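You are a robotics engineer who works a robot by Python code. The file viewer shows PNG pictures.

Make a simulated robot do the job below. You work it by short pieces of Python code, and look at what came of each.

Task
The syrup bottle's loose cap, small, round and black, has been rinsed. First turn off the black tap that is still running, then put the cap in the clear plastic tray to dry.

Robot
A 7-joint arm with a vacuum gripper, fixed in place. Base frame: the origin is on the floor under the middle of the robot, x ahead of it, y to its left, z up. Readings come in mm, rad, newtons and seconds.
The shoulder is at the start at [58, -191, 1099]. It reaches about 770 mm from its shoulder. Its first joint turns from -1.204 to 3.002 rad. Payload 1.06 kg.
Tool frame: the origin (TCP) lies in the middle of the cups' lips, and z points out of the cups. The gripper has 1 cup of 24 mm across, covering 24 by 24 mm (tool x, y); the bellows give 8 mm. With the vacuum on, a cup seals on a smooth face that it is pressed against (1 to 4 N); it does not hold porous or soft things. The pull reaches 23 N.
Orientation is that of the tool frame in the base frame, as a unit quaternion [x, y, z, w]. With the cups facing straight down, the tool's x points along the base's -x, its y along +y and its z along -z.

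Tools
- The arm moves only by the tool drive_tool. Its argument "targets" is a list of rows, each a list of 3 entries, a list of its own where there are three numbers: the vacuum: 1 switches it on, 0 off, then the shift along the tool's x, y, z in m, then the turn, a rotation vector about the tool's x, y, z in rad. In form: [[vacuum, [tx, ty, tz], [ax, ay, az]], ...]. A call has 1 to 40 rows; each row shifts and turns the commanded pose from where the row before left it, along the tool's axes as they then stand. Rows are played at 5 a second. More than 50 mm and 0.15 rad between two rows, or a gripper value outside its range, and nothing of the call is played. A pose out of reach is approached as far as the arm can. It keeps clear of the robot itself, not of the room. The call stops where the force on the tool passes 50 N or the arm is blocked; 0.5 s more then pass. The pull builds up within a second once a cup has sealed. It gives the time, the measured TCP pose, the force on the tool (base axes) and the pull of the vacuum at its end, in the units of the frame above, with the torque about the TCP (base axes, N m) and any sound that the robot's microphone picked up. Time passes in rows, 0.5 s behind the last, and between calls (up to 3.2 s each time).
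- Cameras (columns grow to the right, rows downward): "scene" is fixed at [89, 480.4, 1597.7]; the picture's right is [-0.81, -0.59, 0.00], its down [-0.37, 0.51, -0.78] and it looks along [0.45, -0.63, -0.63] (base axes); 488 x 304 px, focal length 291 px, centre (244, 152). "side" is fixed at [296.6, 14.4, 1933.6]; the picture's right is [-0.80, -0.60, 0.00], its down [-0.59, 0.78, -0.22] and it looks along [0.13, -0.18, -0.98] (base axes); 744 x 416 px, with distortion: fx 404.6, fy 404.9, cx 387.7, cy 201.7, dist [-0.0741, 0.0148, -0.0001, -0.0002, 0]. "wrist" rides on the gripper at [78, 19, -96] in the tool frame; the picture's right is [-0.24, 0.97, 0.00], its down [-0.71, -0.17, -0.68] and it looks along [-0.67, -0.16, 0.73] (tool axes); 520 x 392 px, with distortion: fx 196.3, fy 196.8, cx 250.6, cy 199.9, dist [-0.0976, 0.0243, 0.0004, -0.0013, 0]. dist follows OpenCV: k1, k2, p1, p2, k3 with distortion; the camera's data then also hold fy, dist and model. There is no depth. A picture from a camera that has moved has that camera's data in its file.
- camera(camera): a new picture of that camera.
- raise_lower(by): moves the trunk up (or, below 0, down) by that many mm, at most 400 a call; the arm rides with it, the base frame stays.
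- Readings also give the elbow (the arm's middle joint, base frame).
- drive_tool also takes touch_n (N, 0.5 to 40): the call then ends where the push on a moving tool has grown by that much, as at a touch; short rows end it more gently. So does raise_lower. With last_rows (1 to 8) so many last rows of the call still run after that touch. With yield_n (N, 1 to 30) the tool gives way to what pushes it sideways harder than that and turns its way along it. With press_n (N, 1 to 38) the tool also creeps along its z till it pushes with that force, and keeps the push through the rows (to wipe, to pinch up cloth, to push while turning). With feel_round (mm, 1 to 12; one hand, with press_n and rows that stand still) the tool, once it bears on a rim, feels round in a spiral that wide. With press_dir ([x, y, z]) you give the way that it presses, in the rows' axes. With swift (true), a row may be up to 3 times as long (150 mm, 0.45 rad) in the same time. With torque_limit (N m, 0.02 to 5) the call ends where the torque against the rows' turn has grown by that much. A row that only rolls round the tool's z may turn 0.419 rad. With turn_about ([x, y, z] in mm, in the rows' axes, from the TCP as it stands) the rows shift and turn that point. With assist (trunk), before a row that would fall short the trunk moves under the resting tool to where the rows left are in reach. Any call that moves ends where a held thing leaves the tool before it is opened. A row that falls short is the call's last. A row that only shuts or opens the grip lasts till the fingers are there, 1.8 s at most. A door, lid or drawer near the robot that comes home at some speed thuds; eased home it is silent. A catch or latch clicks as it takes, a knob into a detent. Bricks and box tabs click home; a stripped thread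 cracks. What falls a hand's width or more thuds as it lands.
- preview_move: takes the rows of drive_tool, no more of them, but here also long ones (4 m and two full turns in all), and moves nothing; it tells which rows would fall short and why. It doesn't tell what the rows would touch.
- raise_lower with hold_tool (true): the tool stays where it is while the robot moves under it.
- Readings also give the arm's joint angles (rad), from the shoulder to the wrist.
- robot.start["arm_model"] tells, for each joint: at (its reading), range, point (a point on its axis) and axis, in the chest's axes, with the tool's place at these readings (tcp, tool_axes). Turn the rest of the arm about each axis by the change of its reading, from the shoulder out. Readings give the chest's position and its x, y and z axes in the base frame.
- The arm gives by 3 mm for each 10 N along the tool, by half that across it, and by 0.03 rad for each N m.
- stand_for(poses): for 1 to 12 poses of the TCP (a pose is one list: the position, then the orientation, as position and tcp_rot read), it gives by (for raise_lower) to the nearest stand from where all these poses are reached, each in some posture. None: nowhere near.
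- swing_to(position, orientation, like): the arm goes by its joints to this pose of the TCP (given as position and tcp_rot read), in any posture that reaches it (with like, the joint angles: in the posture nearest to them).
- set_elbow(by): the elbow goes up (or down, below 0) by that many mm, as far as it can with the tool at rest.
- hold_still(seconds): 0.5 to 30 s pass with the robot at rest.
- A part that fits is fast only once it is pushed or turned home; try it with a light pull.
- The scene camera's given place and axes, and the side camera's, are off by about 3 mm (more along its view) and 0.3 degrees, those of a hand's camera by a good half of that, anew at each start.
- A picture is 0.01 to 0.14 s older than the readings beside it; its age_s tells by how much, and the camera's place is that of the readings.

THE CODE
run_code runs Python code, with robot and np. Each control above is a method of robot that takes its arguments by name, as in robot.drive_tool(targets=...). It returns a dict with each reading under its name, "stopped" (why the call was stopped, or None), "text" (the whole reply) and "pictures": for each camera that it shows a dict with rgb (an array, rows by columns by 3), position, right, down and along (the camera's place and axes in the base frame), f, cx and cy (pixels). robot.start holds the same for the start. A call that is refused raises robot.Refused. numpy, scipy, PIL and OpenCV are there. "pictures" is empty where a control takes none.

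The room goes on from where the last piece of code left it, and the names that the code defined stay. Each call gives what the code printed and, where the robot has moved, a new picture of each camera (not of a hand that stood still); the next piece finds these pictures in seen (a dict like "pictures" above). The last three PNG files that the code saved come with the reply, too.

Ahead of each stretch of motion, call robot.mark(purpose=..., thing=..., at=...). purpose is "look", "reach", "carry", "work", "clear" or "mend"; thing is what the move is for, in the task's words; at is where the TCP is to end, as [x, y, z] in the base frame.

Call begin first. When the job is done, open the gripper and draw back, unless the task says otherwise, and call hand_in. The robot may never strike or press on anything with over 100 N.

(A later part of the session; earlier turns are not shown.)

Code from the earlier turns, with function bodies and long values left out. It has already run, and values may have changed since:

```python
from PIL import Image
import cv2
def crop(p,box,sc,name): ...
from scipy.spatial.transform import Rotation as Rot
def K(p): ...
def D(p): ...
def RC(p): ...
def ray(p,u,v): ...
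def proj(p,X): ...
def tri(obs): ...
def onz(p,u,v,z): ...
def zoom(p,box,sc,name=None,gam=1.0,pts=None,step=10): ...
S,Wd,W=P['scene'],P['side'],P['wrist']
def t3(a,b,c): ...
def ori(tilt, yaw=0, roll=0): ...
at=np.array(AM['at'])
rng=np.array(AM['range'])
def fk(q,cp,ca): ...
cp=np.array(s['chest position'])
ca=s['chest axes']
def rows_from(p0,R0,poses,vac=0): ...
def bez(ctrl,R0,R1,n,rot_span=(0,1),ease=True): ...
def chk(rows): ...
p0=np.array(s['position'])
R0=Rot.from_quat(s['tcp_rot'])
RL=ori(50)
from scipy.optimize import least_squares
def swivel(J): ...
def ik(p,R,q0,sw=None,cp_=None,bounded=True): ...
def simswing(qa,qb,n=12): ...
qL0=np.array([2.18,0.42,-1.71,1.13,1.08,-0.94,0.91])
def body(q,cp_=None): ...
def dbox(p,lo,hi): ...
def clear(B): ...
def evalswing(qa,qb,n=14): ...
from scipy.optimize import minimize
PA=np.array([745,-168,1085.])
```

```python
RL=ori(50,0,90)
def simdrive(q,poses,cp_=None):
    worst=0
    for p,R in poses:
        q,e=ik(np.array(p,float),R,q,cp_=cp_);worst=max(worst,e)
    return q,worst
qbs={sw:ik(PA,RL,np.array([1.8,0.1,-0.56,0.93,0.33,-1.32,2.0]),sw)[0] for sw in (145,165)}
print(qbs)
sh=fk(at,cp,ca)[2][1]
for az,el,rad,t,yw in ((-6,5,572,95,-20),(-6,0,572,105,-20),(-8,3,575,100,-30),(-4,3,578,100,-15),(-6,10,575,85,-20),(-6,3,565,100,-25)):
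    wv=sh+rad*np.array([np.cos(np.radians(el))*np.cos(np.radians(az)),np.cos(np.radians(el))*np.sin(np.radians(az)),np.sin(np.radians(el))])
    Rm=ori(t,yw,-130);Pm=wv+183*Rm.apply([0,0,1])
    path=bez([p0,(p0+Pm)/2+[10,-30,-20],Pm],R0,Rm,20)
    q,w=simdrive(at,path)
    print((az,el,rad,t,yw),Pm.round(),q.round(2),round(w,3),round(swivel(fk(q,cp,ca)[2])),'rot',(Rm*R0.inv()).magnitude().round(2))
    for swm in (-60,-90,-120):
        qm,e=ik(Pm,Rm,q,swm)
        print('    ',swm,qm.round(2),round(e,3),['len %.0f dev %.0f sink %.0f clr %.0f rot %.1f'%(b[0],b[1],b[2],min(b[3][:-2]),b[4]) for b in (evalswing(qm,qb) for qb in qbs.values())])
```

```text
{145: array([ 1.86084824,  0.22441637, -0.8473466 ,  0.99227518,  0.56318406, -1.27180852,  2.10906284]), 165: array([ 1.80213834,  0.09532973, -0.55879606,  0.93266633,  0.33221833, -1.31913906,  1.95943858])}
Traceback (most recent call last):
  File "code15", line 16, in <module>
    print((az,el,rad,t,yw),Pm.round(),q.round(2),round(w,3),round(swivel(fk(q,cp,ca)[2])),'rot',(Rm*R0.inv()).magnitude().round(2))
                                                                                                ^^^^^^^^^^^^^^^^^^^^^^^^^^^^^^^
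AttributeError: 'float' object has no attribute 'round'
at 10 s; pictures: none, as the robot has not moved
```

```python
cands={}
for az,el,rad,t,yw in ((-6,5,572,95,-20),(-6,0,572,105,-20),(-8,3,575,100,-30),(-4,3,578,100,-15),(-6,3,575,110,-40),(-6,0,575,120,-45)):
    wv=sh+rad*np.array([np.cos(np.radians(el))*np.cos(np.radians(az)),np.cos(np.radians(el))*np.sin(np.radians(az)),np.sin(np.radians(el))])
    Rm=ori(t,yw,-130+yw);Pm=wv+183*Rm.apply([0,0,1])
    path=bez([p0,(p0+Pm)/2+[10,-30,-20],Pm],R0,Rm,24)
    q,w=simdrive(at,path);cands[az,el,rad,t,yw]=path
    print((az,el,rad,t,yw),Pm.round(),q.round(2),round(w,3),round(swivel(fk(q,cp,ca)[2])),'rot',round((Rm*R0.inv()).magnitude(),2))
    for swm in (-60,-90,-120):
        qm,e=ik(Pm,Rm,q,swm)
        print('    ',swm,qm.round(2),round(e,3),['len %.0f dev %.0f sink %.0f clr %.0f rot %.1f'%(b[0],b[1],b[2],min(b[3][:-2]),b[4]) for b in (evalswing(qm,qb) for qb in qbs.values())])
```

```text
(-6, 5, 572, 95, -20) [ 797. -312. 1166.] [ 2.39 -0.08  2.24  0.72  0.27 -0.22  1.1 ] 0.0 -26 rot 2.56
     -60 [ 2.28 -0.15  1.84  0.54 -0.36 -0.03  2.13] 0.025 ['len 522 dev 154 sink 0 clr 75 rot 2.4', 'len 378 dev 90 sink 0 clr 73 rot 2.4']
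     -90 [ 2.23 -0.18  1.72  0.53 -0.53 -0.02  2.42] 0.069 ['len 487 dev 140 sink 0 clr 77 rot 2.4', 'len 350 dev 77 sink 0 clr 75 rot 2.3']
     -120 [ 2.14 -0.2   1.5   0.51 -0.89 -0.03  3.  ] 0.107 ['len 437 dev 117 sink 0 clr 78 rot 2.4', 'len 313 dev 60 sink 0 clr 74 rot 2.3']
(-6, 0, 572, 105, -20) [ 794. -311. 1147.] [ 2.   -0.19  1.21  0.48 -0.6   0.15  3.  ] 0.0 -86 rot 2.62
     -60 [ 2.1  -0.16  1.67  0.37 -1.04  0.27  3.  ] 0.028 ['len 462 dev 123 sink 0 clr 52 rot 2.4', 'len 336 dev 69 sink 0 clr 43 rot 2.4']
     -90 [ 1.98 -0.2   1.1   0.52 -0.4   0.11  2.91] 0.0 ['len 345 dev 108 sink 0 clr 67 rot 2.3', 'len 246 dev 62 sink 0 clr 67 rot 2.3']
     -120 [ 1.92 -0.21  0.95  0.68  0.15 -0.02  2.49] 0.039 ['len 345 dev 126 sink 0 clr 66 rot 2.4', 'len 263 dev 86 sink 0 clr 66 rot 2.3']
(-8, 3, 575, 100, -30) [ 783. -360. 1162.] [ 2.14 -0.17  1.49  0.73  0.45 -0.04  1.48] 0.0 -70 rot 2.59
     -60 [ 2.21 -0.17  1.76  0.81  0.75 -0.19  0.94] 0.0 ['len 587 dev 202 sink 0 clr 52 rot 2.6', 'len 459 dev 149 sink 0 clr 52 rot 2.5']
     -90 [ 2.12 -0.18  1.43  0.72  0.45 -0.02  1.53] 0.032 ['len 501 dev 176 sink 0 clr 52 rot 2.5', 'len 392 dev 128 sink 0 clr 52 rot 2.4']
     -120 [ 2.09 -0.18  1.36  0.74  0.59 -0.02  1.46] 0.08 ['len 494 dev 178 sink 0 clr 52 rot 2.5', 'len 391 dev 131 sink 0 clr 52 rot 2.4']
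(-4, 3, 578, 100, -15) [ 809. -277. 1162.] [ 2.29 -0.13  2.07  0.65  0.38 -0.29  1.29] 0.023 -34 rot 2.59
     -60 [ 2.17 -0.2   1.55  0.58  0.16 -0.13  2.01] 0.0 ['len 428 dev 134 sink 0 clr 70 rot 2.5', 'len 304 dev 77 sink 0 clr 70 rot 2.4']
     -90 [ 2.1  -0.2   1.3   0.5  -0.15 -0.04  2.55] 0.037 ['len 364 dev 106 sink 0 clr 69 rot 2.4', 'len 252 dev 54 sink 0 clr 69 rot 2.4']
     -120 [ 2.05 -0.2   1.16  0.5  -0.26 -0.04  2.8 ] 0.08 ['len 334 dev 93 sink 0 clr 69 rot 2.4', 'len 230 dev 48 sink 0 clr 69 rot 2.4']
(-6, 3, 575, 110, -40) [ 762. -361. 1192.] [ 2.11 -0.18  1.35  0.5  -0.29  0.4   2.09] 0.0 -72 rot 2.65
     -60 [ 2.17 -0.15  1.61  0.42 -0.6   0.47  2.18] 0.0 ['len 466 dev 112 sink 0 clr 77 rot 2.2', 'len 342 dev 66 sink 0 clr 74 rot 2.2']
     -90 [ 2.03 -0.2   1.08  0.64  0.18  0.3   1.87] 0.0 ['len 439 dev 149 sink 0 clr 81 rot 2.3', 'len 355 dev 111 sink 0 clr 81 rot 2.2']
     -120 [ 1.88 -0.18  0.81  0.87  1.01  0.21  1.29] 0.0 ['len 478 dev 178 sink 0 clr 81 rot 2.5', 'len 409 dev 143 sink 0 clr 81 rot 2.5']
(-6, 0, 575, 120, -45) [ 743. -362. 1191.] [ 2.06 -0.16  1.41  0.42 -0.62  0.66  2.24] 0.0 -72 rot 2.71
     -60 [ 2.12 -0.14  1.74  0.36 -0.97  0.73  2.28] 0.0 ['len 486 dev 104 sink 0 clr 69 rot 2.2', 'len 361 dev 61 sink 0 clr 63 rot 2.1']
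     -90 [ 1.97 -0.18  1.04  0.53 -0.18  0.56  2.14] 0.0 ['len 406 dev 132 sink 0 clr 69 rot 2.2', 'len 328 dev 96 sink 0 clr 69 rot 2.2']
     -120 [ 1.83 -0.15  0.63  0.73  0.46  0.45  1.84] 0.0 ['len 409 dev 147 sink 0 clr 69 rot 2.3', 'len 353 dev 117 sink 0 clr 69 rot 2.3']
at 10 s; pictures: none, as the robot has not moved
```

```python
az,el,rad,t,yw=(-6,1,566,115,-42)
wv=sh+rad*np.array([np.cos(np.radians(el))*np.cos(np.radians(az)),np.cos(np.radians(el))*np.sin(np.radians(az)),np.sin(np.radians(el))])
Rm=ori(t,yw,-130+yw);Pm=wv+183*Rm.apply([0,0,1]);print(Pm)
path1=bez([p0,(p0+Pm)/2+[0,-30,-25],Pm],R0,Rm,25)
rows1=rows_from(p0,R0,path1);chk(rows1)
q=at
for i,(p,R) in enumerate(path1):
    q,e=ik(p,R,q)
    if i%3==0: print(p.round(),R.apply([0,0,1]).round(2),q.round(2),round(e,3),clear(body(q)[3]))
print(robot.preview_move(targets=rows1)['text'])
```

```text
[ 744.8291639  -360.43630445 1187.00120394]
25 rows; max 0.0238 0.143
[ 327. -445. 1302.] [-0.   -0.01 -1.  ] [ 2.96 -0.04  1.35  1.22  0.68  2.    1.63] 0.0 (np.float64(95.34518735235241), 'sidewall', 2)
[ 354. -443. 1292.] [-0.04 -0.15 -0.99] [ 2.89 -0.11  1.37  1.25  0.69  1.87  1.59] 0.0 (np.float64(119.80062954171234), 'sidewall', 3)
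[ 411. -437. 1271.] [-0.07 -0.46 -0.89] [ 2.76 -0.26  1.4   1.32  0.71  1.59  1.53] 0.0 (np.float64(147.6482070406105), 'sidewall', 6)
[ 479. -428. 1249.] [-0.02 -0.75 -0.66] [ 2.66 -0.4   1.53  1.35  0.62  1.22  1.53] 0.0 (np.float64(157.03850252541469), 'sidewall', 6)
[ 546. -415. 1230.] [ 0.1  -0.92 -0.37] [ 2.73 -0.4   1.94  1.23  0.04  0.88  1.85] 0.0 (np.float64(169.55612433254117), 'sidewall', 6)
[ 613. -400. 1213.] [ 0.28 -0.96 -0.05] [ 2.58 -0.4   2.    1.08 -0.36  0.7   2.08] 0.0 (np.float64(178.29379470963013), 'bottle', 6)
[ 681. -381. 1198.] [ 0.49 -0.84  0.23] [ 2.32 -0.38  1.8   0.89 -0.59  0.57  2.23] 0.0 (np.float64(118.51588484355258), 'bottle', 6)
[ 729. -366. 1190.] [ 0.63 -0.67  0.38] [ 2.15 -0.28  1.61  0.66 -0.72  0.52  2.33] 0.0 (np.float64(86.11153010189318), 'bottle', 6)
[ 745. -360. 1187.] [ 0.67 -0.61  0.42] [ 2.11 -0.23  1.55  0.54 -0.76  0.53  2.35] 0.0 (np.float64(79.58018876900573), 'bottle', 6)
every row is in reach
at 14 s; pictures: scene, wrist, side
```

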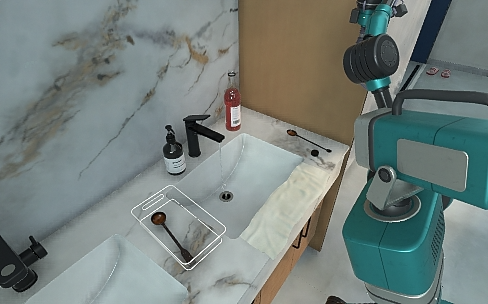

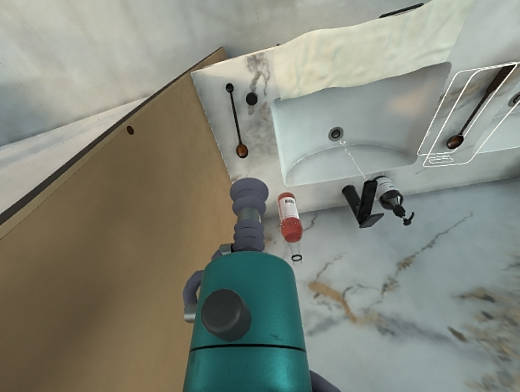

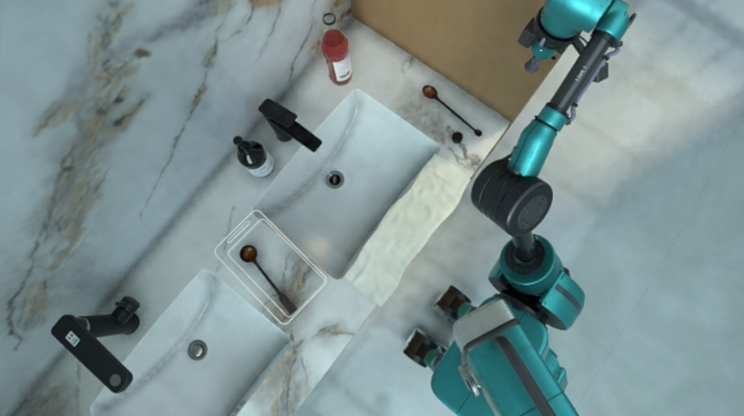

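```python
qm=q.copy();qb=qbs[165]
leg2=[]
for a in np.linspace(0,1,9)[1:]:
    P_,R_,J=fk(qm+(qb-qm)*a,cp,ca);leg2.append((P_,Rot.from_matrix(R_)))
rest=[([752,-168,1052],RL),([737,-168,1000],RL),([725,-168,1050],RL),([520,-350,980],ori(20,0,90)),([403,-464,880],ori(0,0,90)),([403,-464,822],ori(0,0,90)),([403,-464,930],ori(0,0,90)),([460,-170,950],ori(0,15,90)),([492,135,920],ori(0,30,90)),([492,135,825],ori(0,30,90))]
way=path1[2::3]+[path1[-1]]+leg2+rest
print(len(way),[p.round() for p,R in leg2])
print(robot.preview_move(targets=rows_from(p0,R0,way))['text'])
```

```text
27 [array([ 752., -378., 1208.]), array([ 759., -381., 1229.]), array([ 765., -366., 1246.]), array([ 772., -335., 1252.]), array([ 776., -293., 1241.]), array([ 776., -245., 1209.]), array([ 767., -201., 1156.]), array([ 745., -168., 1085.])]
would fall short: row 25, 26, 27 (row 25: joint 2, 3 at its end (1 is at the shoulder); short by 105.0 mm and 0.087 rad; another posture of the arm reaches the last pose; with assist the robot looks for a place from which the rows are in reach)
at 17 s; pictures: scene, wrist, side
```

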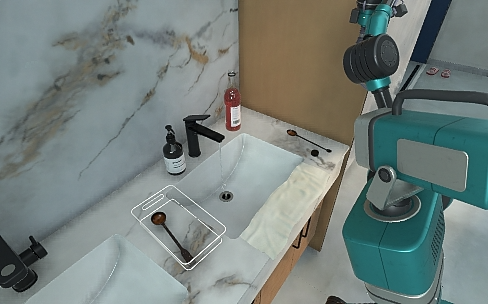

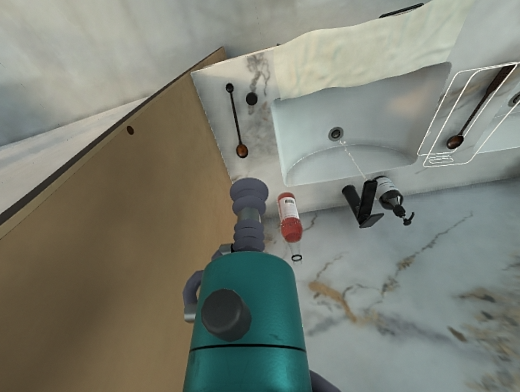

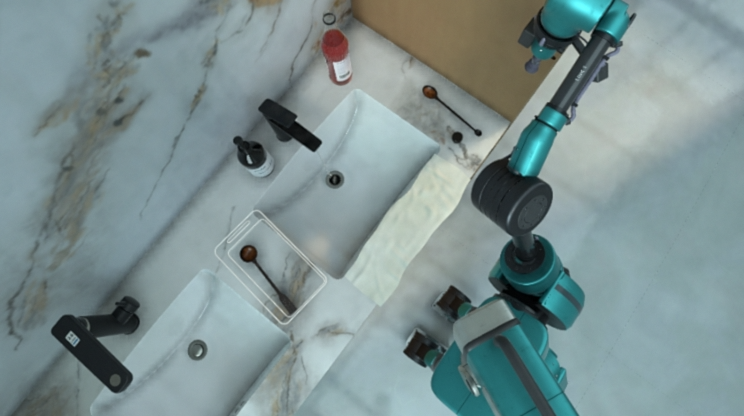

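```python
def upd(r):
    global cur,curR,curq,cp,ca
    cur=np.array(r['position']);curR=Rot.from_quat(r['tcp_rot']);curq=np.array(r['joint angles']);cp=np.array(r['chest position']);ca=r['chest axes']
    print(r['text'])
robot.mark(purpose='reach',thing='black tap',at=[745,-168,1085])
r=robot.drive_tool(targets=rows1);upd(r)
print(fk(curq,cp,ca)[0],swivel(fk(curq,cp,ca)[2]))
for sw in (130,145,155,165):
    qb,e=ik(PA,RL,qbs[165],sw);b=evalswing(curq,qb)
    print(sw,qb.round(2),round(e,4),'len %.0f dev %.0f sink %.0f clr %.0f rot %.1f'%(b[0],b[1],b[2],min(b[3][:-2]),b[4]))
```

```text
clock: 22.3
position: [744.9, -360.1, 1185.6]
tcp_rot: [0.486, -0.228, 0.807, 0.246]
force: [0.1, 0.3, -0.3]
moment: [-0.01, -0.02, 0.01]
pull: 0.1
joint angles: [1.651, 0.016, 0.236, 1.019, 1.6, 0.45, 1.173]
elbow: [348.3, -203.3, 1016.5]
joints allow a turn about the tool's z of: [1.745, -4.363]
trunk travel left (down, up): [-392.0, 100.0]
chest position: [40.8, 1.1, 1108.4]
chest axes: [[0.8999, 0.0, -0.436], [0.0, 1.0, 0.0], [0.436, 0.0, 0.8999]]
[ 745.53042801 -359.68684006 1187.21347414] -168.3064739883481
130 [ 1.93  0.31 -1.07  1.03  0.73 -1.21  2.21] 0.0 len 496 dev 177 sink 0 clr 79 rot 2.7
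145 [ 1.86  0.22 -0.85  0.99  0.56 -1.27  2.11] 0.0 len 451 dev 155 sink 0 clr 72 rot 2.6
155 [ 1.83  0.16 -0.7   0.96  0.45 -1.3   2.04] 0.0 len 427 dev 143 sink 0 clr 68 rot 2.6
165 [ 1.8   0.1  -0.56  0.93  0.33 -1.32  1.96] 0.0 len 407 dev 133 sink 0 clr 64 rot 2.5
at 22 s; pictures: scene, wrist, side
```

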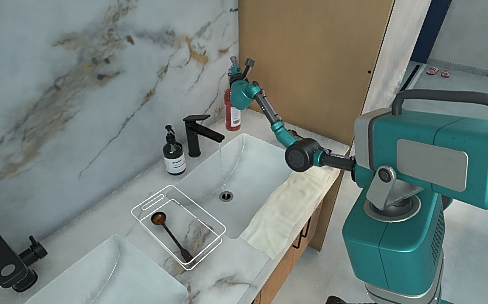

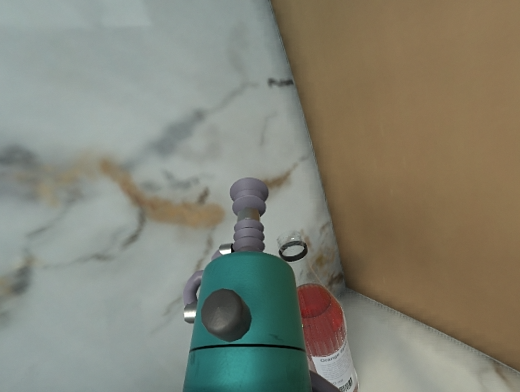

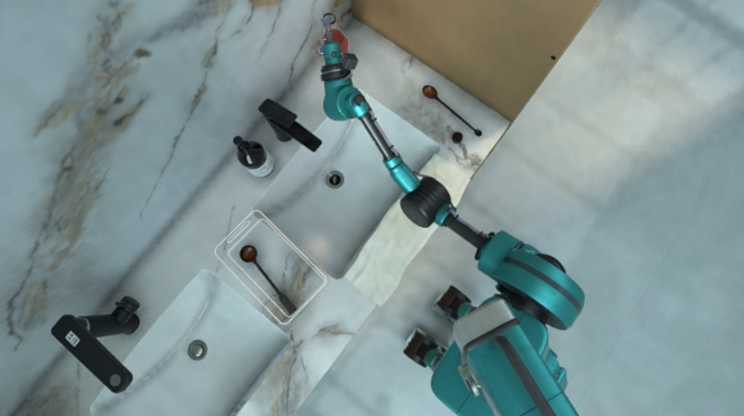

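```python
PA=np.array([748,-168,1075.])
qb,e=ik(PA,RL,qbs[165],145)
simswing(curq,qb,8)
r=robot.swing_to(position=[float(a) for a in PA],orientation=[float(a) for a in RL.as_quat()],like=[float(a) for a in qb]);upd(r)
print(swivel(fk(curq,cp,ca)[2]))
```

```text
0.00 tcp [ 746. -360. 1187.] z [ 0.67 -0.61  0.42] cam [ 638. -302. 1214.] wr [ 623. -248. 1110.] el [ 350. -202. 1016.] dev 0
  0.12 tcp [ 756. -302. 1236.] z [ 0.73 -0.34  0.6 ] cam [ 638. -259. 1242.] wr [ 623. -240. 1127.] el [ 352. -206. 1024.] dev 72
  0.25 tcp [ 763. -237. 1259.] z [ 0.77 -0.03  0.64] cam [ 640. -215. 1258.] wr [ 623. -231. 1142.] el [ 353. -210. 1032.] dev 125
  0.38 tcp [ 768. -176. 1255.] z [0.8  0.25 0.54] cam [ 643. -173. 1262.] wr [ 621. -222. 1156.] el [ 355. -214. 1039.] dev 153
  0.50 tcp [ 771. -130. 1228.] z [0.83 0.45 0.33] cam [ 649. -136. 1254.] wr [ 619. -213. 1168.] el [ 356. -217. 1045.] dev 153
  0.62 tcp [ 772. -106. 1187.] z [0.85 0.53 0.05] cam [ 657. -106. 1235.] wr [ 617. -202. 1179.] el [ 356. -222. 1051.] dev 131
  0.75 tcp [ 770. -106. 1142.] z [ 0.85  0.47 -0.24] cam [ 666.  -88. 1210.] wr [ 614. -191. 1186.] el [ 357. -226. 1057.] dev 94
  0.88 tcp [ 762. -129. 1102.] z [ 0.83  0.28 -0.49] cam [ 677.  -82. 1180.] wr [ 611. -180. 1191.] el [ 357. -231. 1062.] dev 50
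  1.00 tcp [ 748. -168. 1075.] z [ 0.77 -0.   -0.64] cam [ 687.  -90. 1151.] wr [ 608. -168. 1193.] el [ 357. -236. 1067.] dev 0
clock: 27.9
position: [748.7, -168.1, 1075.9]
tcp_rot: [0.64, 0.642, 0.297, 0.301]
force: [-0.7, 0.7, -0.3]
moment: [0.02, 0.02, 0.01]
pull: 0.1
joint angles: [1.864, 0.236, -0.901, 0.981, 0.588, -1.239, 2.129]
elbow: [356.0, -238.4, 1068.0]
trunk travel left (down, up): [-392.0, 100.0]
chest position: [40.8, 1.2, 1108.5]
chest axes: [[0.9, 0.0, -0.4359], [0.0, 1.0, -0.0001], [0.4359, 0.0001, 0.9]]
141.9908797146798
at 28 s; pictures: scene, wrist, side
```

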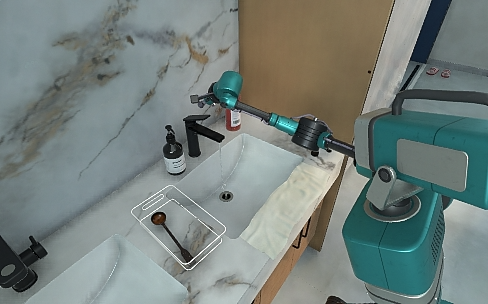

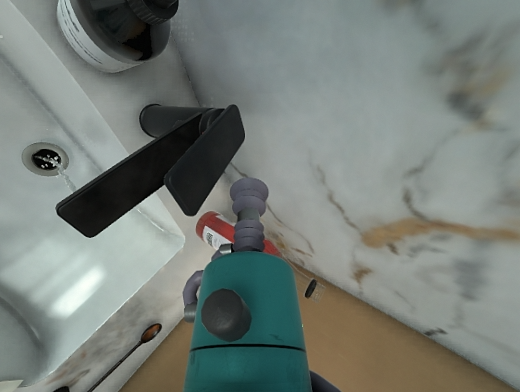

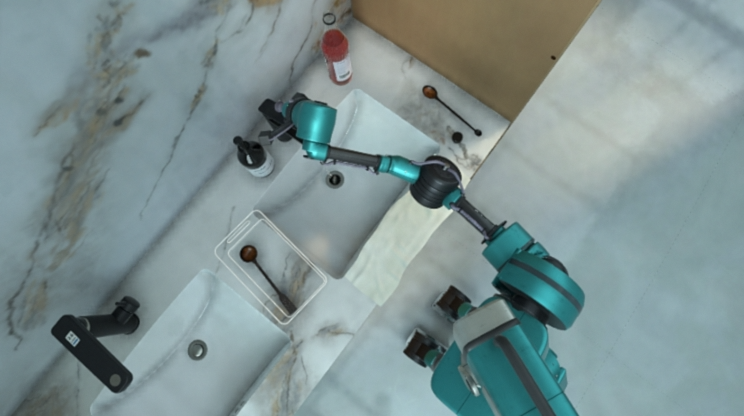

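```python
W1=seen['wrist'];S1=seen['scene']
lev=[[724,-186,1032],[724,-150,1034],[834.5,-186.6,990.7],[837.6,-149.5,989.3],[657,-185,963],[657.7,-151,963],[741,-168,1026.5]]
zoom(W1,(40,85,280,250),5,'a.png',0.55,lev,20)
zoom(S1,(175,65,255,165),10,'b.png',0.6,lev+[list(cur)])
print(robot.preview_move(targets=rows_from(cur,curR,rest))['text'])
```

```text
every row is in reach
at 31 s; pictures: scene, wrist, side, a.png, b.png
```

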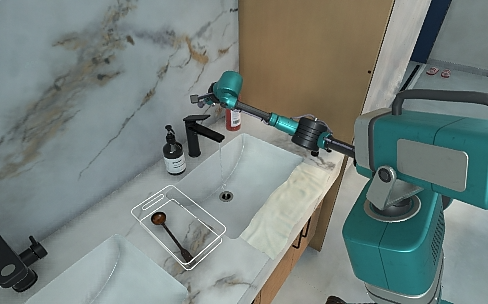

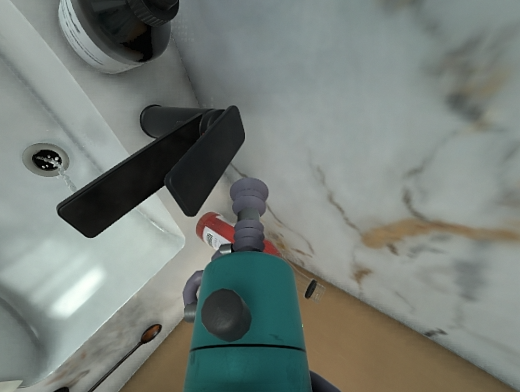

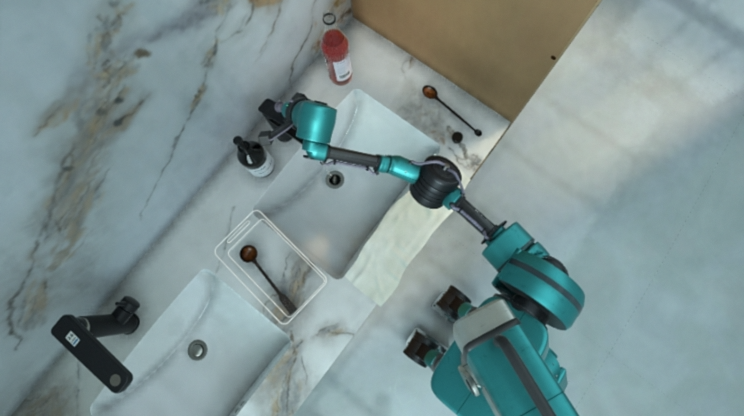

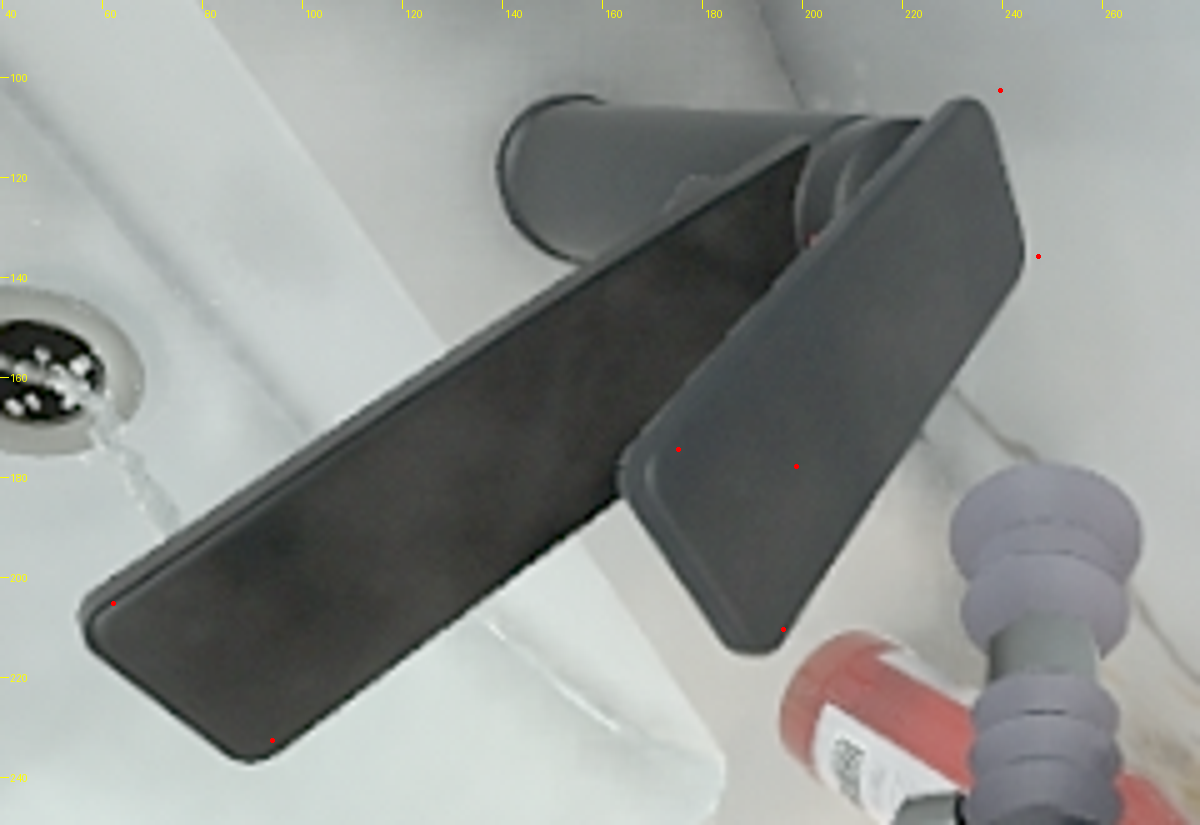

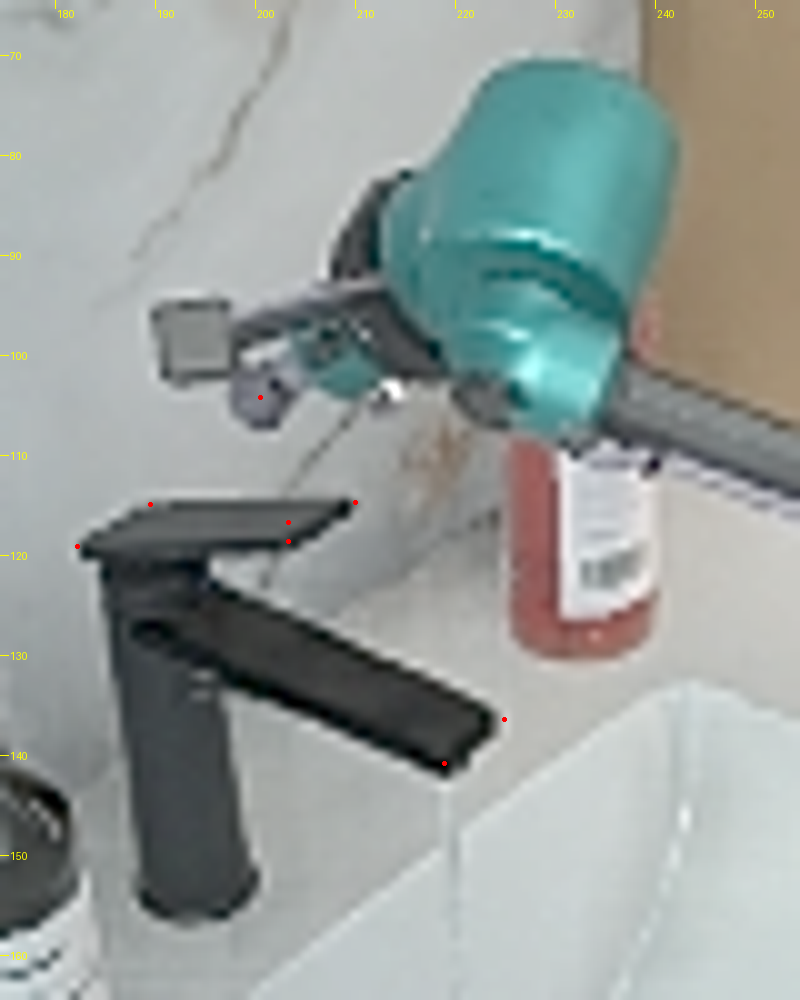

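```python
pp=[[750,1060],[751,1046],[751,1036],[749.5,1030],[747.7,1024],[746,1018],[744.6,1013],[743.4,1008],[742.5,1004],[741.8,1000],[741.3,997],[741,994],[740.7,991],[740.5,988]]
poses=[([x,-168,z],RL) for x,z in pp]
robot.mark(purpose='work',thing='black tap',at=[741,-168,995])
r=robot.drive_tool(targets=rows_from(cur,curR,poses),touch_n=11);upd(r)
```

```text
clock: 34.7
position: [742.9, -166.2, 1017.8]
tcp_rot: [0.641, 0.64, 0.303, 0.296]
force: [-0.1, 0.3, 3.9]
moment: [-0.02, 0.03, 0.0]
pull: 0.0
joint angles: [1.723, 0.264, -0.88, 1.065, 0.517, -1.18, 2.175]
elbow: [349.3, -248.7, 1029.3]
joints allow a turn about the tool's z of: [1.396, -5.76]
trunk travel left (down, up): [-392.0, 100.0]
chest position: [40.6, 1.2, 1108.4]
chest axes: [[0.9, 0.0, -0.4359], [0.0, 1.0, -0.0001], [0.4359, 0.0001, 0.9]]
stopped in row 9: the force on the tool changed by as much as was asked; the commanded pose now lies on the row's line, as far along as the tool got
at 35 s; pictures: scene, wrist, side
```

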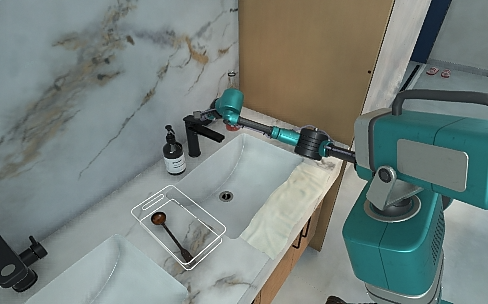

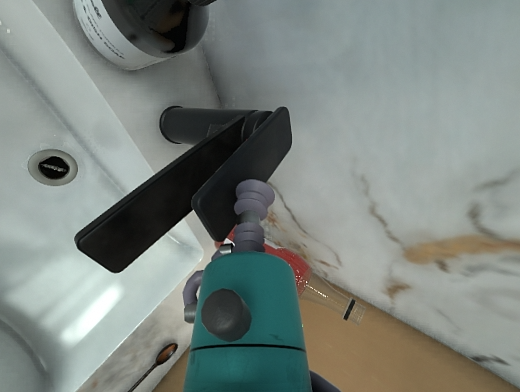

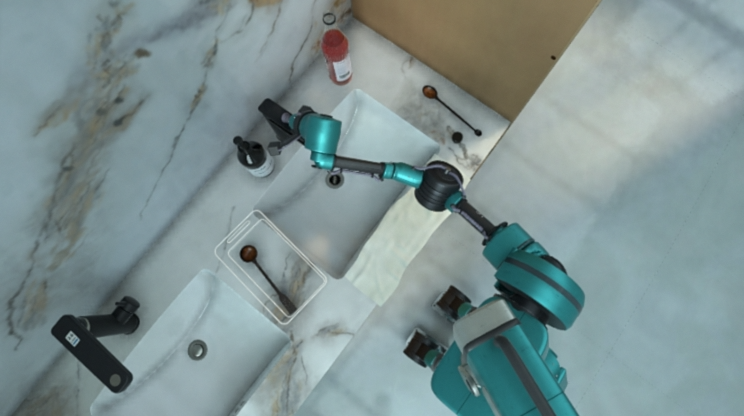

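```python
W2=seen['wrist'];S2=seen['scene']
zoom(W2,(20,95,310,285),4,'a.png',0.55,None,20)
a=zoom(S2,(175,95,245,210),8,None,0.8);b=zoom(S1,(175,95,245,210),8,None,0.8)
im=Image.new('RGB',(a.width*2,a.height));im.paste(a,(0,0));im.paste(b,(a.width,0));im.save('b.png')
zoom(seen['side'],(30,280,170,410),7,'c.png',0.6)
```

```text
at 35 s; pictures: a.png, b.png, c.png
```

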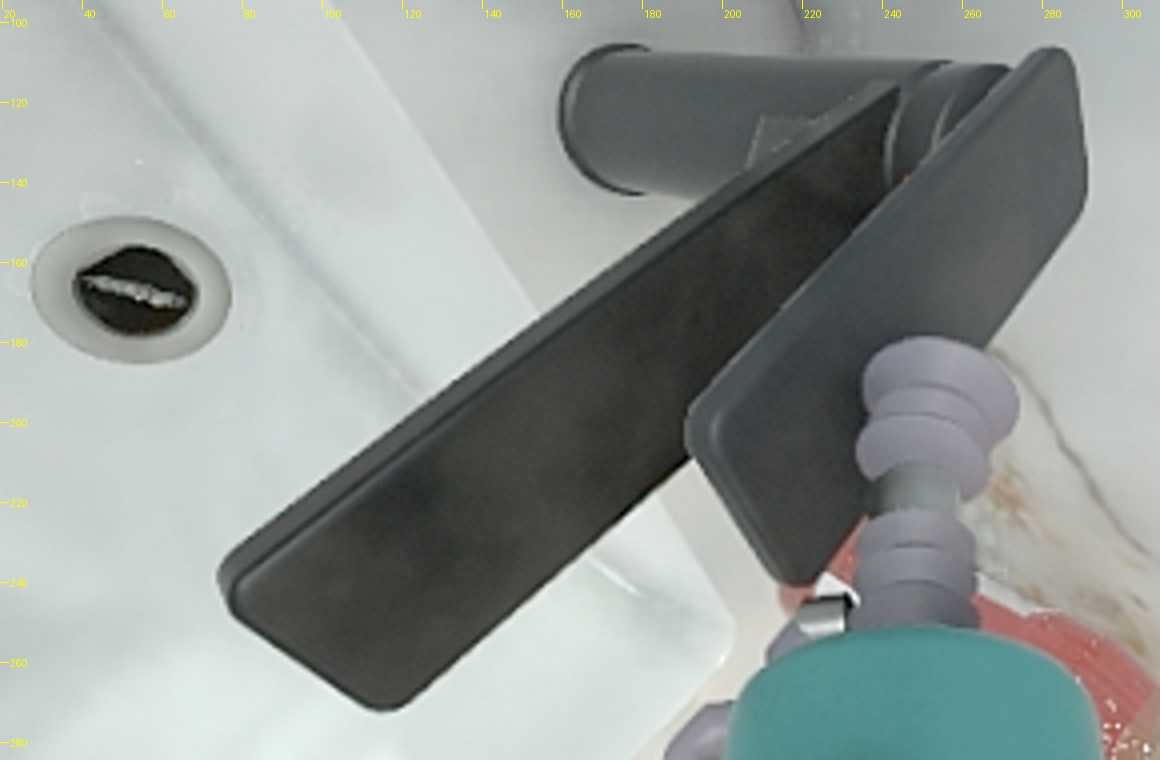

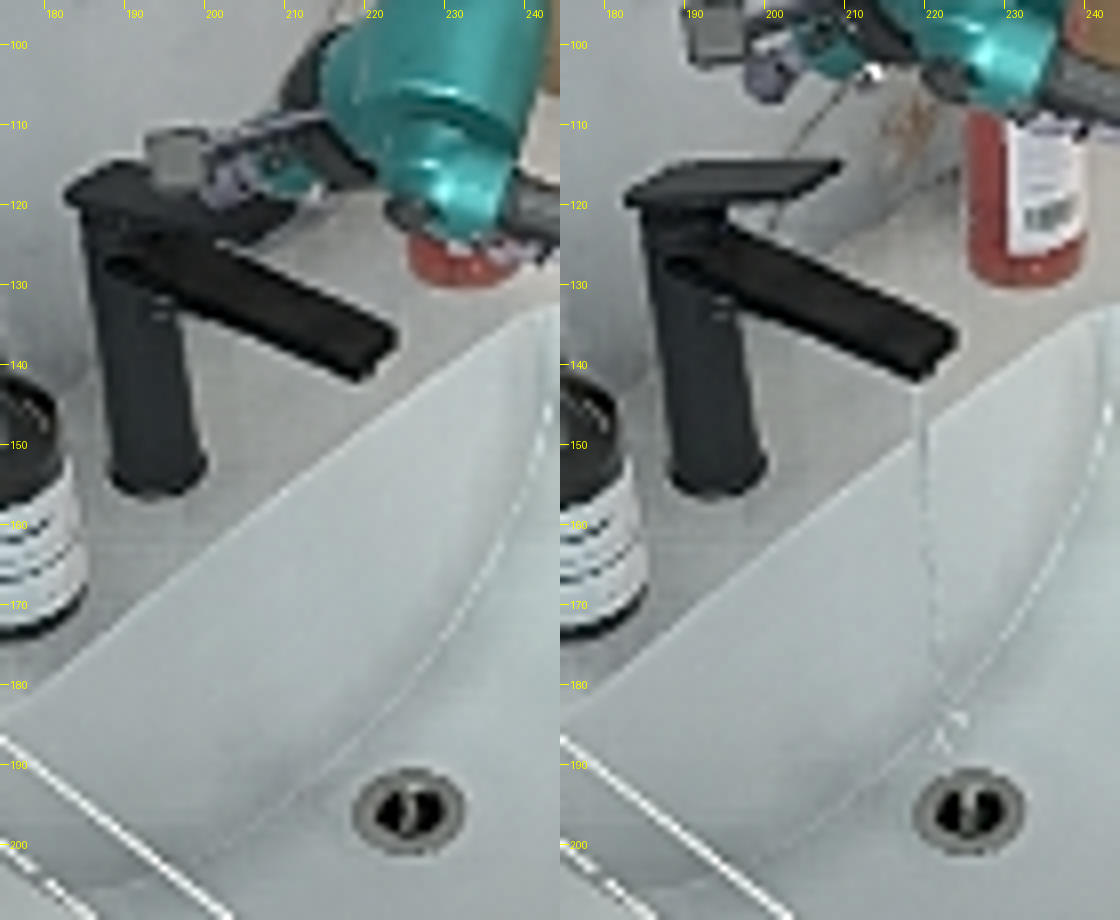

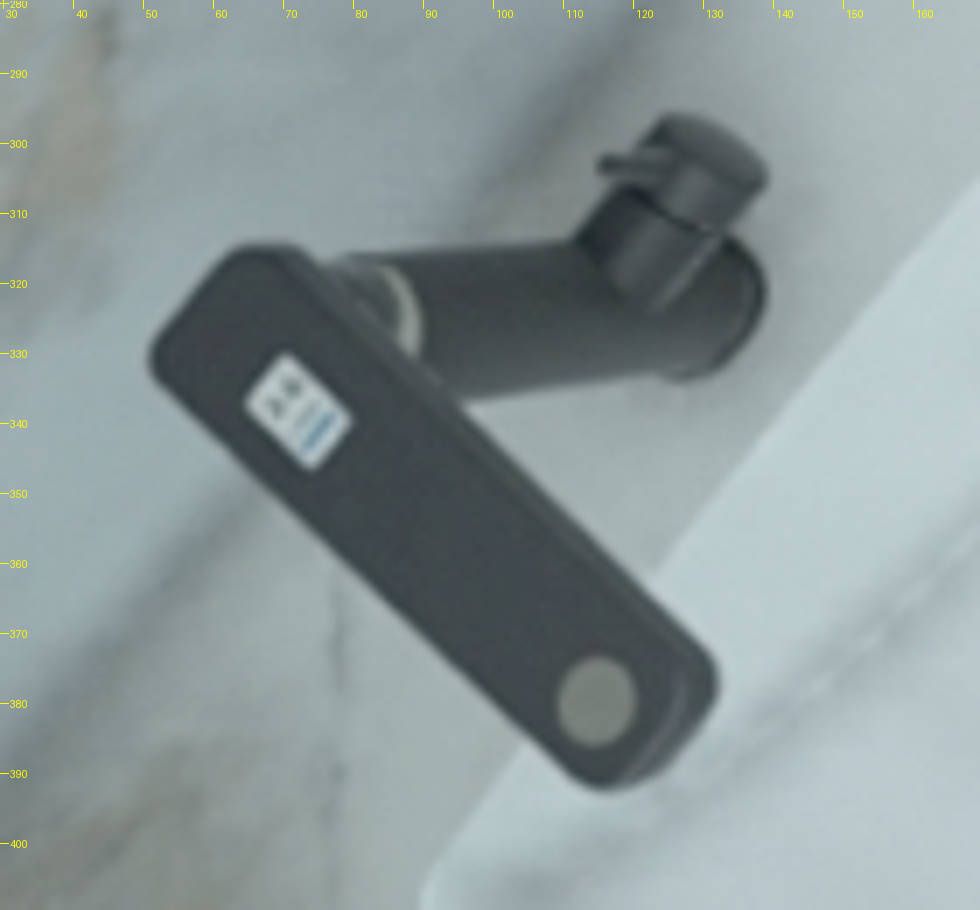

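```python
def ony(p,u,v,y):
    o,d=ray(p,u,v);return o+d*(y-o[1])/d[1]
def z2p(box,sc,X,Y): return box[0]+X/sc-.5,box[1]+Y/sc-.5
b1=(40,85);b2=(20,95)
for nm,p,b,sc,A,B in (('open lever',W1,b1,5,(790,632),(1015,285)),('now lever',W2,b2,4,(830,565),(1080,215)),('spout1',W1,b1,5,(280,748),(615,500)),('spout2',W2,b2,4,(415,697),(685,463))):
    a=ony(p,*z2p(b,sc,*A),-186);c=ony(p,*z2p(b,sc,*B),-186)
    print(nm,a.round(1),c.round(1),np.degrees(np.arctan2(a[2]-c[2],c[0]-a[0])).round(1))
a=zoom(W2,(225,98,295,158),9,None,0.45);b=zoom(W1,(182,95,252,155),9,None,0.45)
im=Image.new('RGB',(a.width*2,a.height));im.paste(a,(0,0));im.paste(b,(a.width,0));im.save('b.png')
```

```text
open lever [ 724.3 -186.  1033.5] [ 821.1 -186.   995.4] 21.5
now lever [ 716.2 -186.  1013.9] [ 821.2 -186.   996. ] 9.7
spout1 [ 657.1 -186.   964.7] [ 728.9 -186.   967.1] -1.9
spout2 [ 657.5 -186.   968. ] [ 718.3 -186.   969.1] -1.0
at 35 s; pictures: b.png
```

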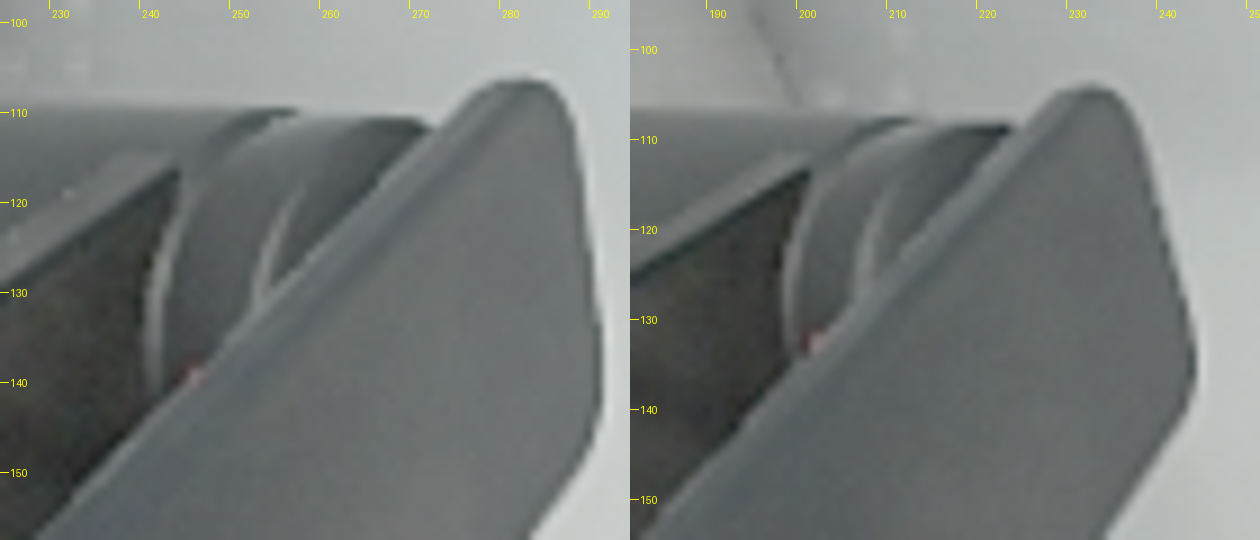

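```python
robot.mark(purpose='work',thing='black tap',at=[742,-167,1012])
d=RL.inv().apply([-0.3,0,-1.8])/1000
r=robot.drive_tool(targets=[[0,[float(a) for a in d],[0,0,0]]]*5,touch_n=12);upd(r)
```

```text
clock: 36.2
position: [743.1, -165.8, 1017.6]
tcp_rot: [0.641, 0.64, 0.303, 0.296]
force: [0.7, -0.1, 2.1]
moment: [0.03, 0.03, -0.02]
pull: 0.0
joint angles: [1.723, 0.26, -0.874, 1.063, 0.511, -1.18, 2.173]
elbow: [348.6, -247.1, 1030.0]
joints allow a turn about the tool's z of: [1.396, -5.76]
trunk travel left (down, up): [-392.0, 100.0]
chest position: [40.6, 1.1, 1108.3]
chest axes: [[0.9, 0.0, -0.4359], [0.0, 1.0, 0.0], [0.4359, 0.0, 0.9]]
stopped in row 5: the force on the tool changed by as much as was asked; the commanded pose now lies on the row's line, as far along as the tool got
at 36 s; pictures: scene, wrist, side
```

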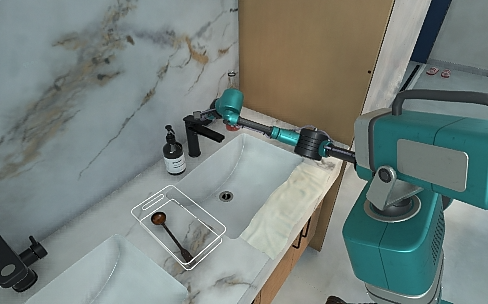

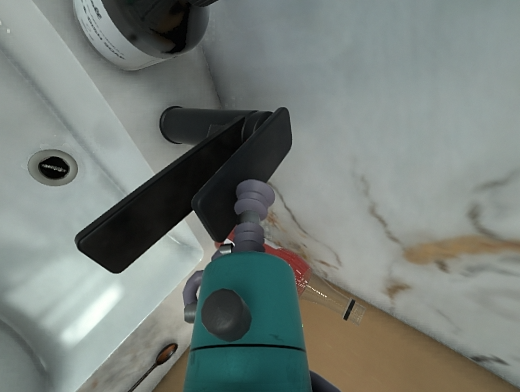

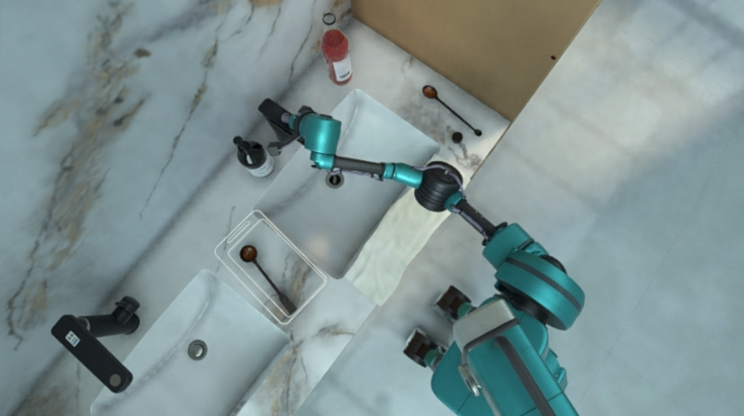

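```python
RC_=ori(0,0,90)
PC=np.array([402,-464,868.])
path=bez([cur,cur+[-25,0,110],[560,-330,1060],[402,-464,1010],PC],curR,RC_,20,rot_span=(0.08,0.88))
rows=rows_from(cur,curR,path);chk(rows)
q=curq
for i,(p,R) in enumerate(path):
    q,e=ik(p,R,q)
    if i<6 or i%3==1: print(p.round(),q.round(2),round(e,3),clear(body(q)[3]))
t=robot.preview_move(targets=rows)['text'];print(t)
if t.startswith('every'):
    robot.mark(purpose='reach',thing="syrup bottle's cap",at=[402,-464,826])
    r=robot.drive_tool(targets=rows);upd(r)
```

```text
20 rows; max 0.0378 0.073
[ 742. -166. 1021.] [ 1.72  0.27 -0.87  1.09  0.51 -1.19  2.18] 0.0 (np.float64(-13.0), 'lever', 6)
[ 739. -167. 1032.] [ 1.73  0.28 -0.86  1.11  0.52 -1.23  2.18] 0.0 (np.float64(-13.0), 'lever', 6)
[ 729. -172. 1047.] [ 1.73  0.3  -0.84  1.18  0.53 -1.28  2.18] 0.0 (np.float64(0.47705853706725065), 'lever', 6)
[ 712. -185. 1062.] [ 1.73  0.35 -0.81  1.28  0.57 -1.38  2.17] 0.0 (np.float64(16.86099150707366), 'lever', 6)
[ 687. -207. 1071.] [ 1.73  0.42 -0.77  1.38  0.64 -1.51  2.15] 0.0 (np.float64(41.08011177934496), 'lever', 6)
[ 659. -232. 1072.] [ 1.71  0.5  -0.72  1.49  0.71 -1.63  2.14] 0.0 (np.float64(72.97697751581592), 'lever', 6)
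[ 603. -282. 1064.] [ 1.64  0.65 -0.62  1.66  0.87 -1.82  2.13] 0.0 (np.float64(132.8139031546301), 'spout', 6)
[ 523. -356. 1032.] [ 1.48  0.87 -0.45  1.81  1.11 -2.    2.1 ] 0.0 (np.float64(119.05771908006841), 'sidewall', 0)
[ 449. -423.  979.] [ 1.22  1.14 -0.35  1.87  1.32 -1.99  2.03] 0.0 (np.float64(101.66785832389706), 'sidewall', 1)
[ 406. -461.  902.] [ 0.87  1.31 -0.28  1.87  1.38 -1.78  1.95] 0.0 (np.float64(66.57796536398178), 'counter', 6)
[ 402. -464.  868.] [ 0.77  1.31 -0.29  1.86  1.35 -1.68  1.93] 0.0 (np.float64(33.000004289736125), 'counter', 6)
every row is in reach
clock: 40.5
position: [402.2, -465.1, 869.0]
tcp_rot: [0.707, 0.707, -0.002, 0.002]
force: [-0.3, -0.4, 0.9]
moment: [0.02, 0.01, 0.0]
pull: 0.0
joint angles: [1.185, 1.445, -0.815, 1.866, 1.456, -1.527, 1.96]
elbow: [111.6, -489.7, 1063.7]
joints allow a turn about the tool's z of: [1.047, -4.887]
trunk travel left (down, up): [-392.0, 100.0]
chest position: [40.8, 1.1, 1108.4]
chest axes: [[0.8999, 0.0, -0.436], [0.0, 1.0, 0.0], [0.436, 0.0, 0.8999]]
at 41 s; pictures: scene, wrist, side
```

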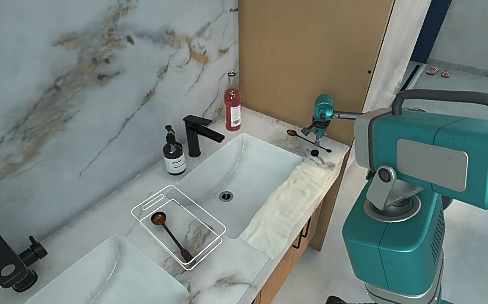

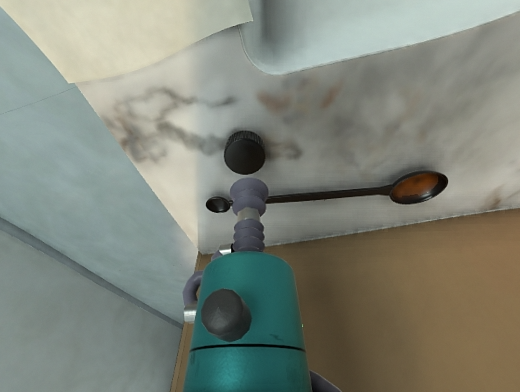

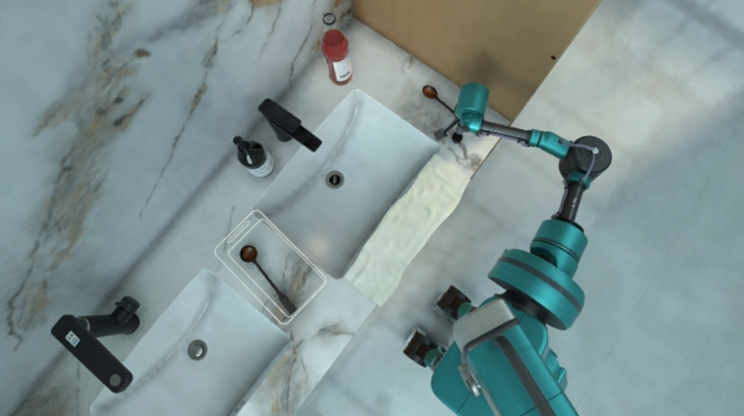

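```python
W3=seen['wrist'];S3=seen['scene'];D3=seen['side']
from scipy.ndimage import map_coordinates
def outline(p,c,rmin,rmax,n=48):
    g=p['rgb'].astype(float).mean(2);o=[]
    for a in np.linspace(0,2*np.pi,n,endpoint=False):
        rr=np.linspace(rmin,rmax,200);v=map_coordinates(g,[c[1]+rr*np.sin(a),c[0]+rr*np.cos(a)],order=1)
        th=(v[:20].mean()+v[-40:].mean())/2;i=np.argmax(v>th)
        o.append([c[0]+rr[i]*np.cos(a),c[1]+rr[i]*np.sin(a)])
    return np.array(o)
def cyl(x):
    a=np.linspace(0,2*np.pi,72,endpoint=False)
    return np.vstack([np.c_[x[0]+x[3]*np.cos(a),x[1]+x[3]*np.sin(a),np.full(72,z)] for z in (x[2],x[2]-x[4])])
obs=[(W3,outline(W3,(244.5,152),14,27),1.),(W,outline(W,(251.3,98.3),2,10),1.),(S,outline(S,(314.4,152.6),1,6),1.),(Wd,outline(Wd,(456.8,137),2,9),1.)]
def resid(x,obs):
    r=[]
    for p,o,w in obs:
        h=cv2.convexHull(proj(p,cyl(x)).astype(np.float32))
        r+=[w*cv2.pointPolygonTest(h,(float(u),float(v)),True) for u,v in o]
    return np.array(r)
for ob in (obs,obs[:2],[obs[0],obs[2]]):
    f=least_squares(resid,[402,-464,826,15,11],args=(ob,),diff_step=None,x_scale=1,jac=lambda x,ob:np.array([(resid(x+e*.05,ob)-resid(x-e*.05,ob))/.1 for e in np.eye(5)]).T,loss='soft_l1',f_scale=.5)
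    print(f.x.round(1),np.sqrt((f.fun**2).mean()).round(2))
    if ob is obs: X=f.x
a=np.linspace(0,2*np.pi,24,endpoint=False)
lip=cur+curR.apply(np.c_[12*np.cos(a),12*np.sin(a),0*a])
zoom(W3,(195,115,305,225),9,'a.png',0.55,np.vstack([cyl(X)[::3],lip]))
zoom(S3,(280,105,350,170),14,'b.png',0.7,np.vstack([cyl(X)[::6],lip[::2]]))
```

```text
[ 398.5 -461.7  834.3   15.9   12.9] 0.9
[ 398.1 -462.3  833.5   16.    13.2] 0.59
[ 398.2 -461.9  833.9   16.    13.3] 0.85
at 41 s; pictures: a.png, b.png
```

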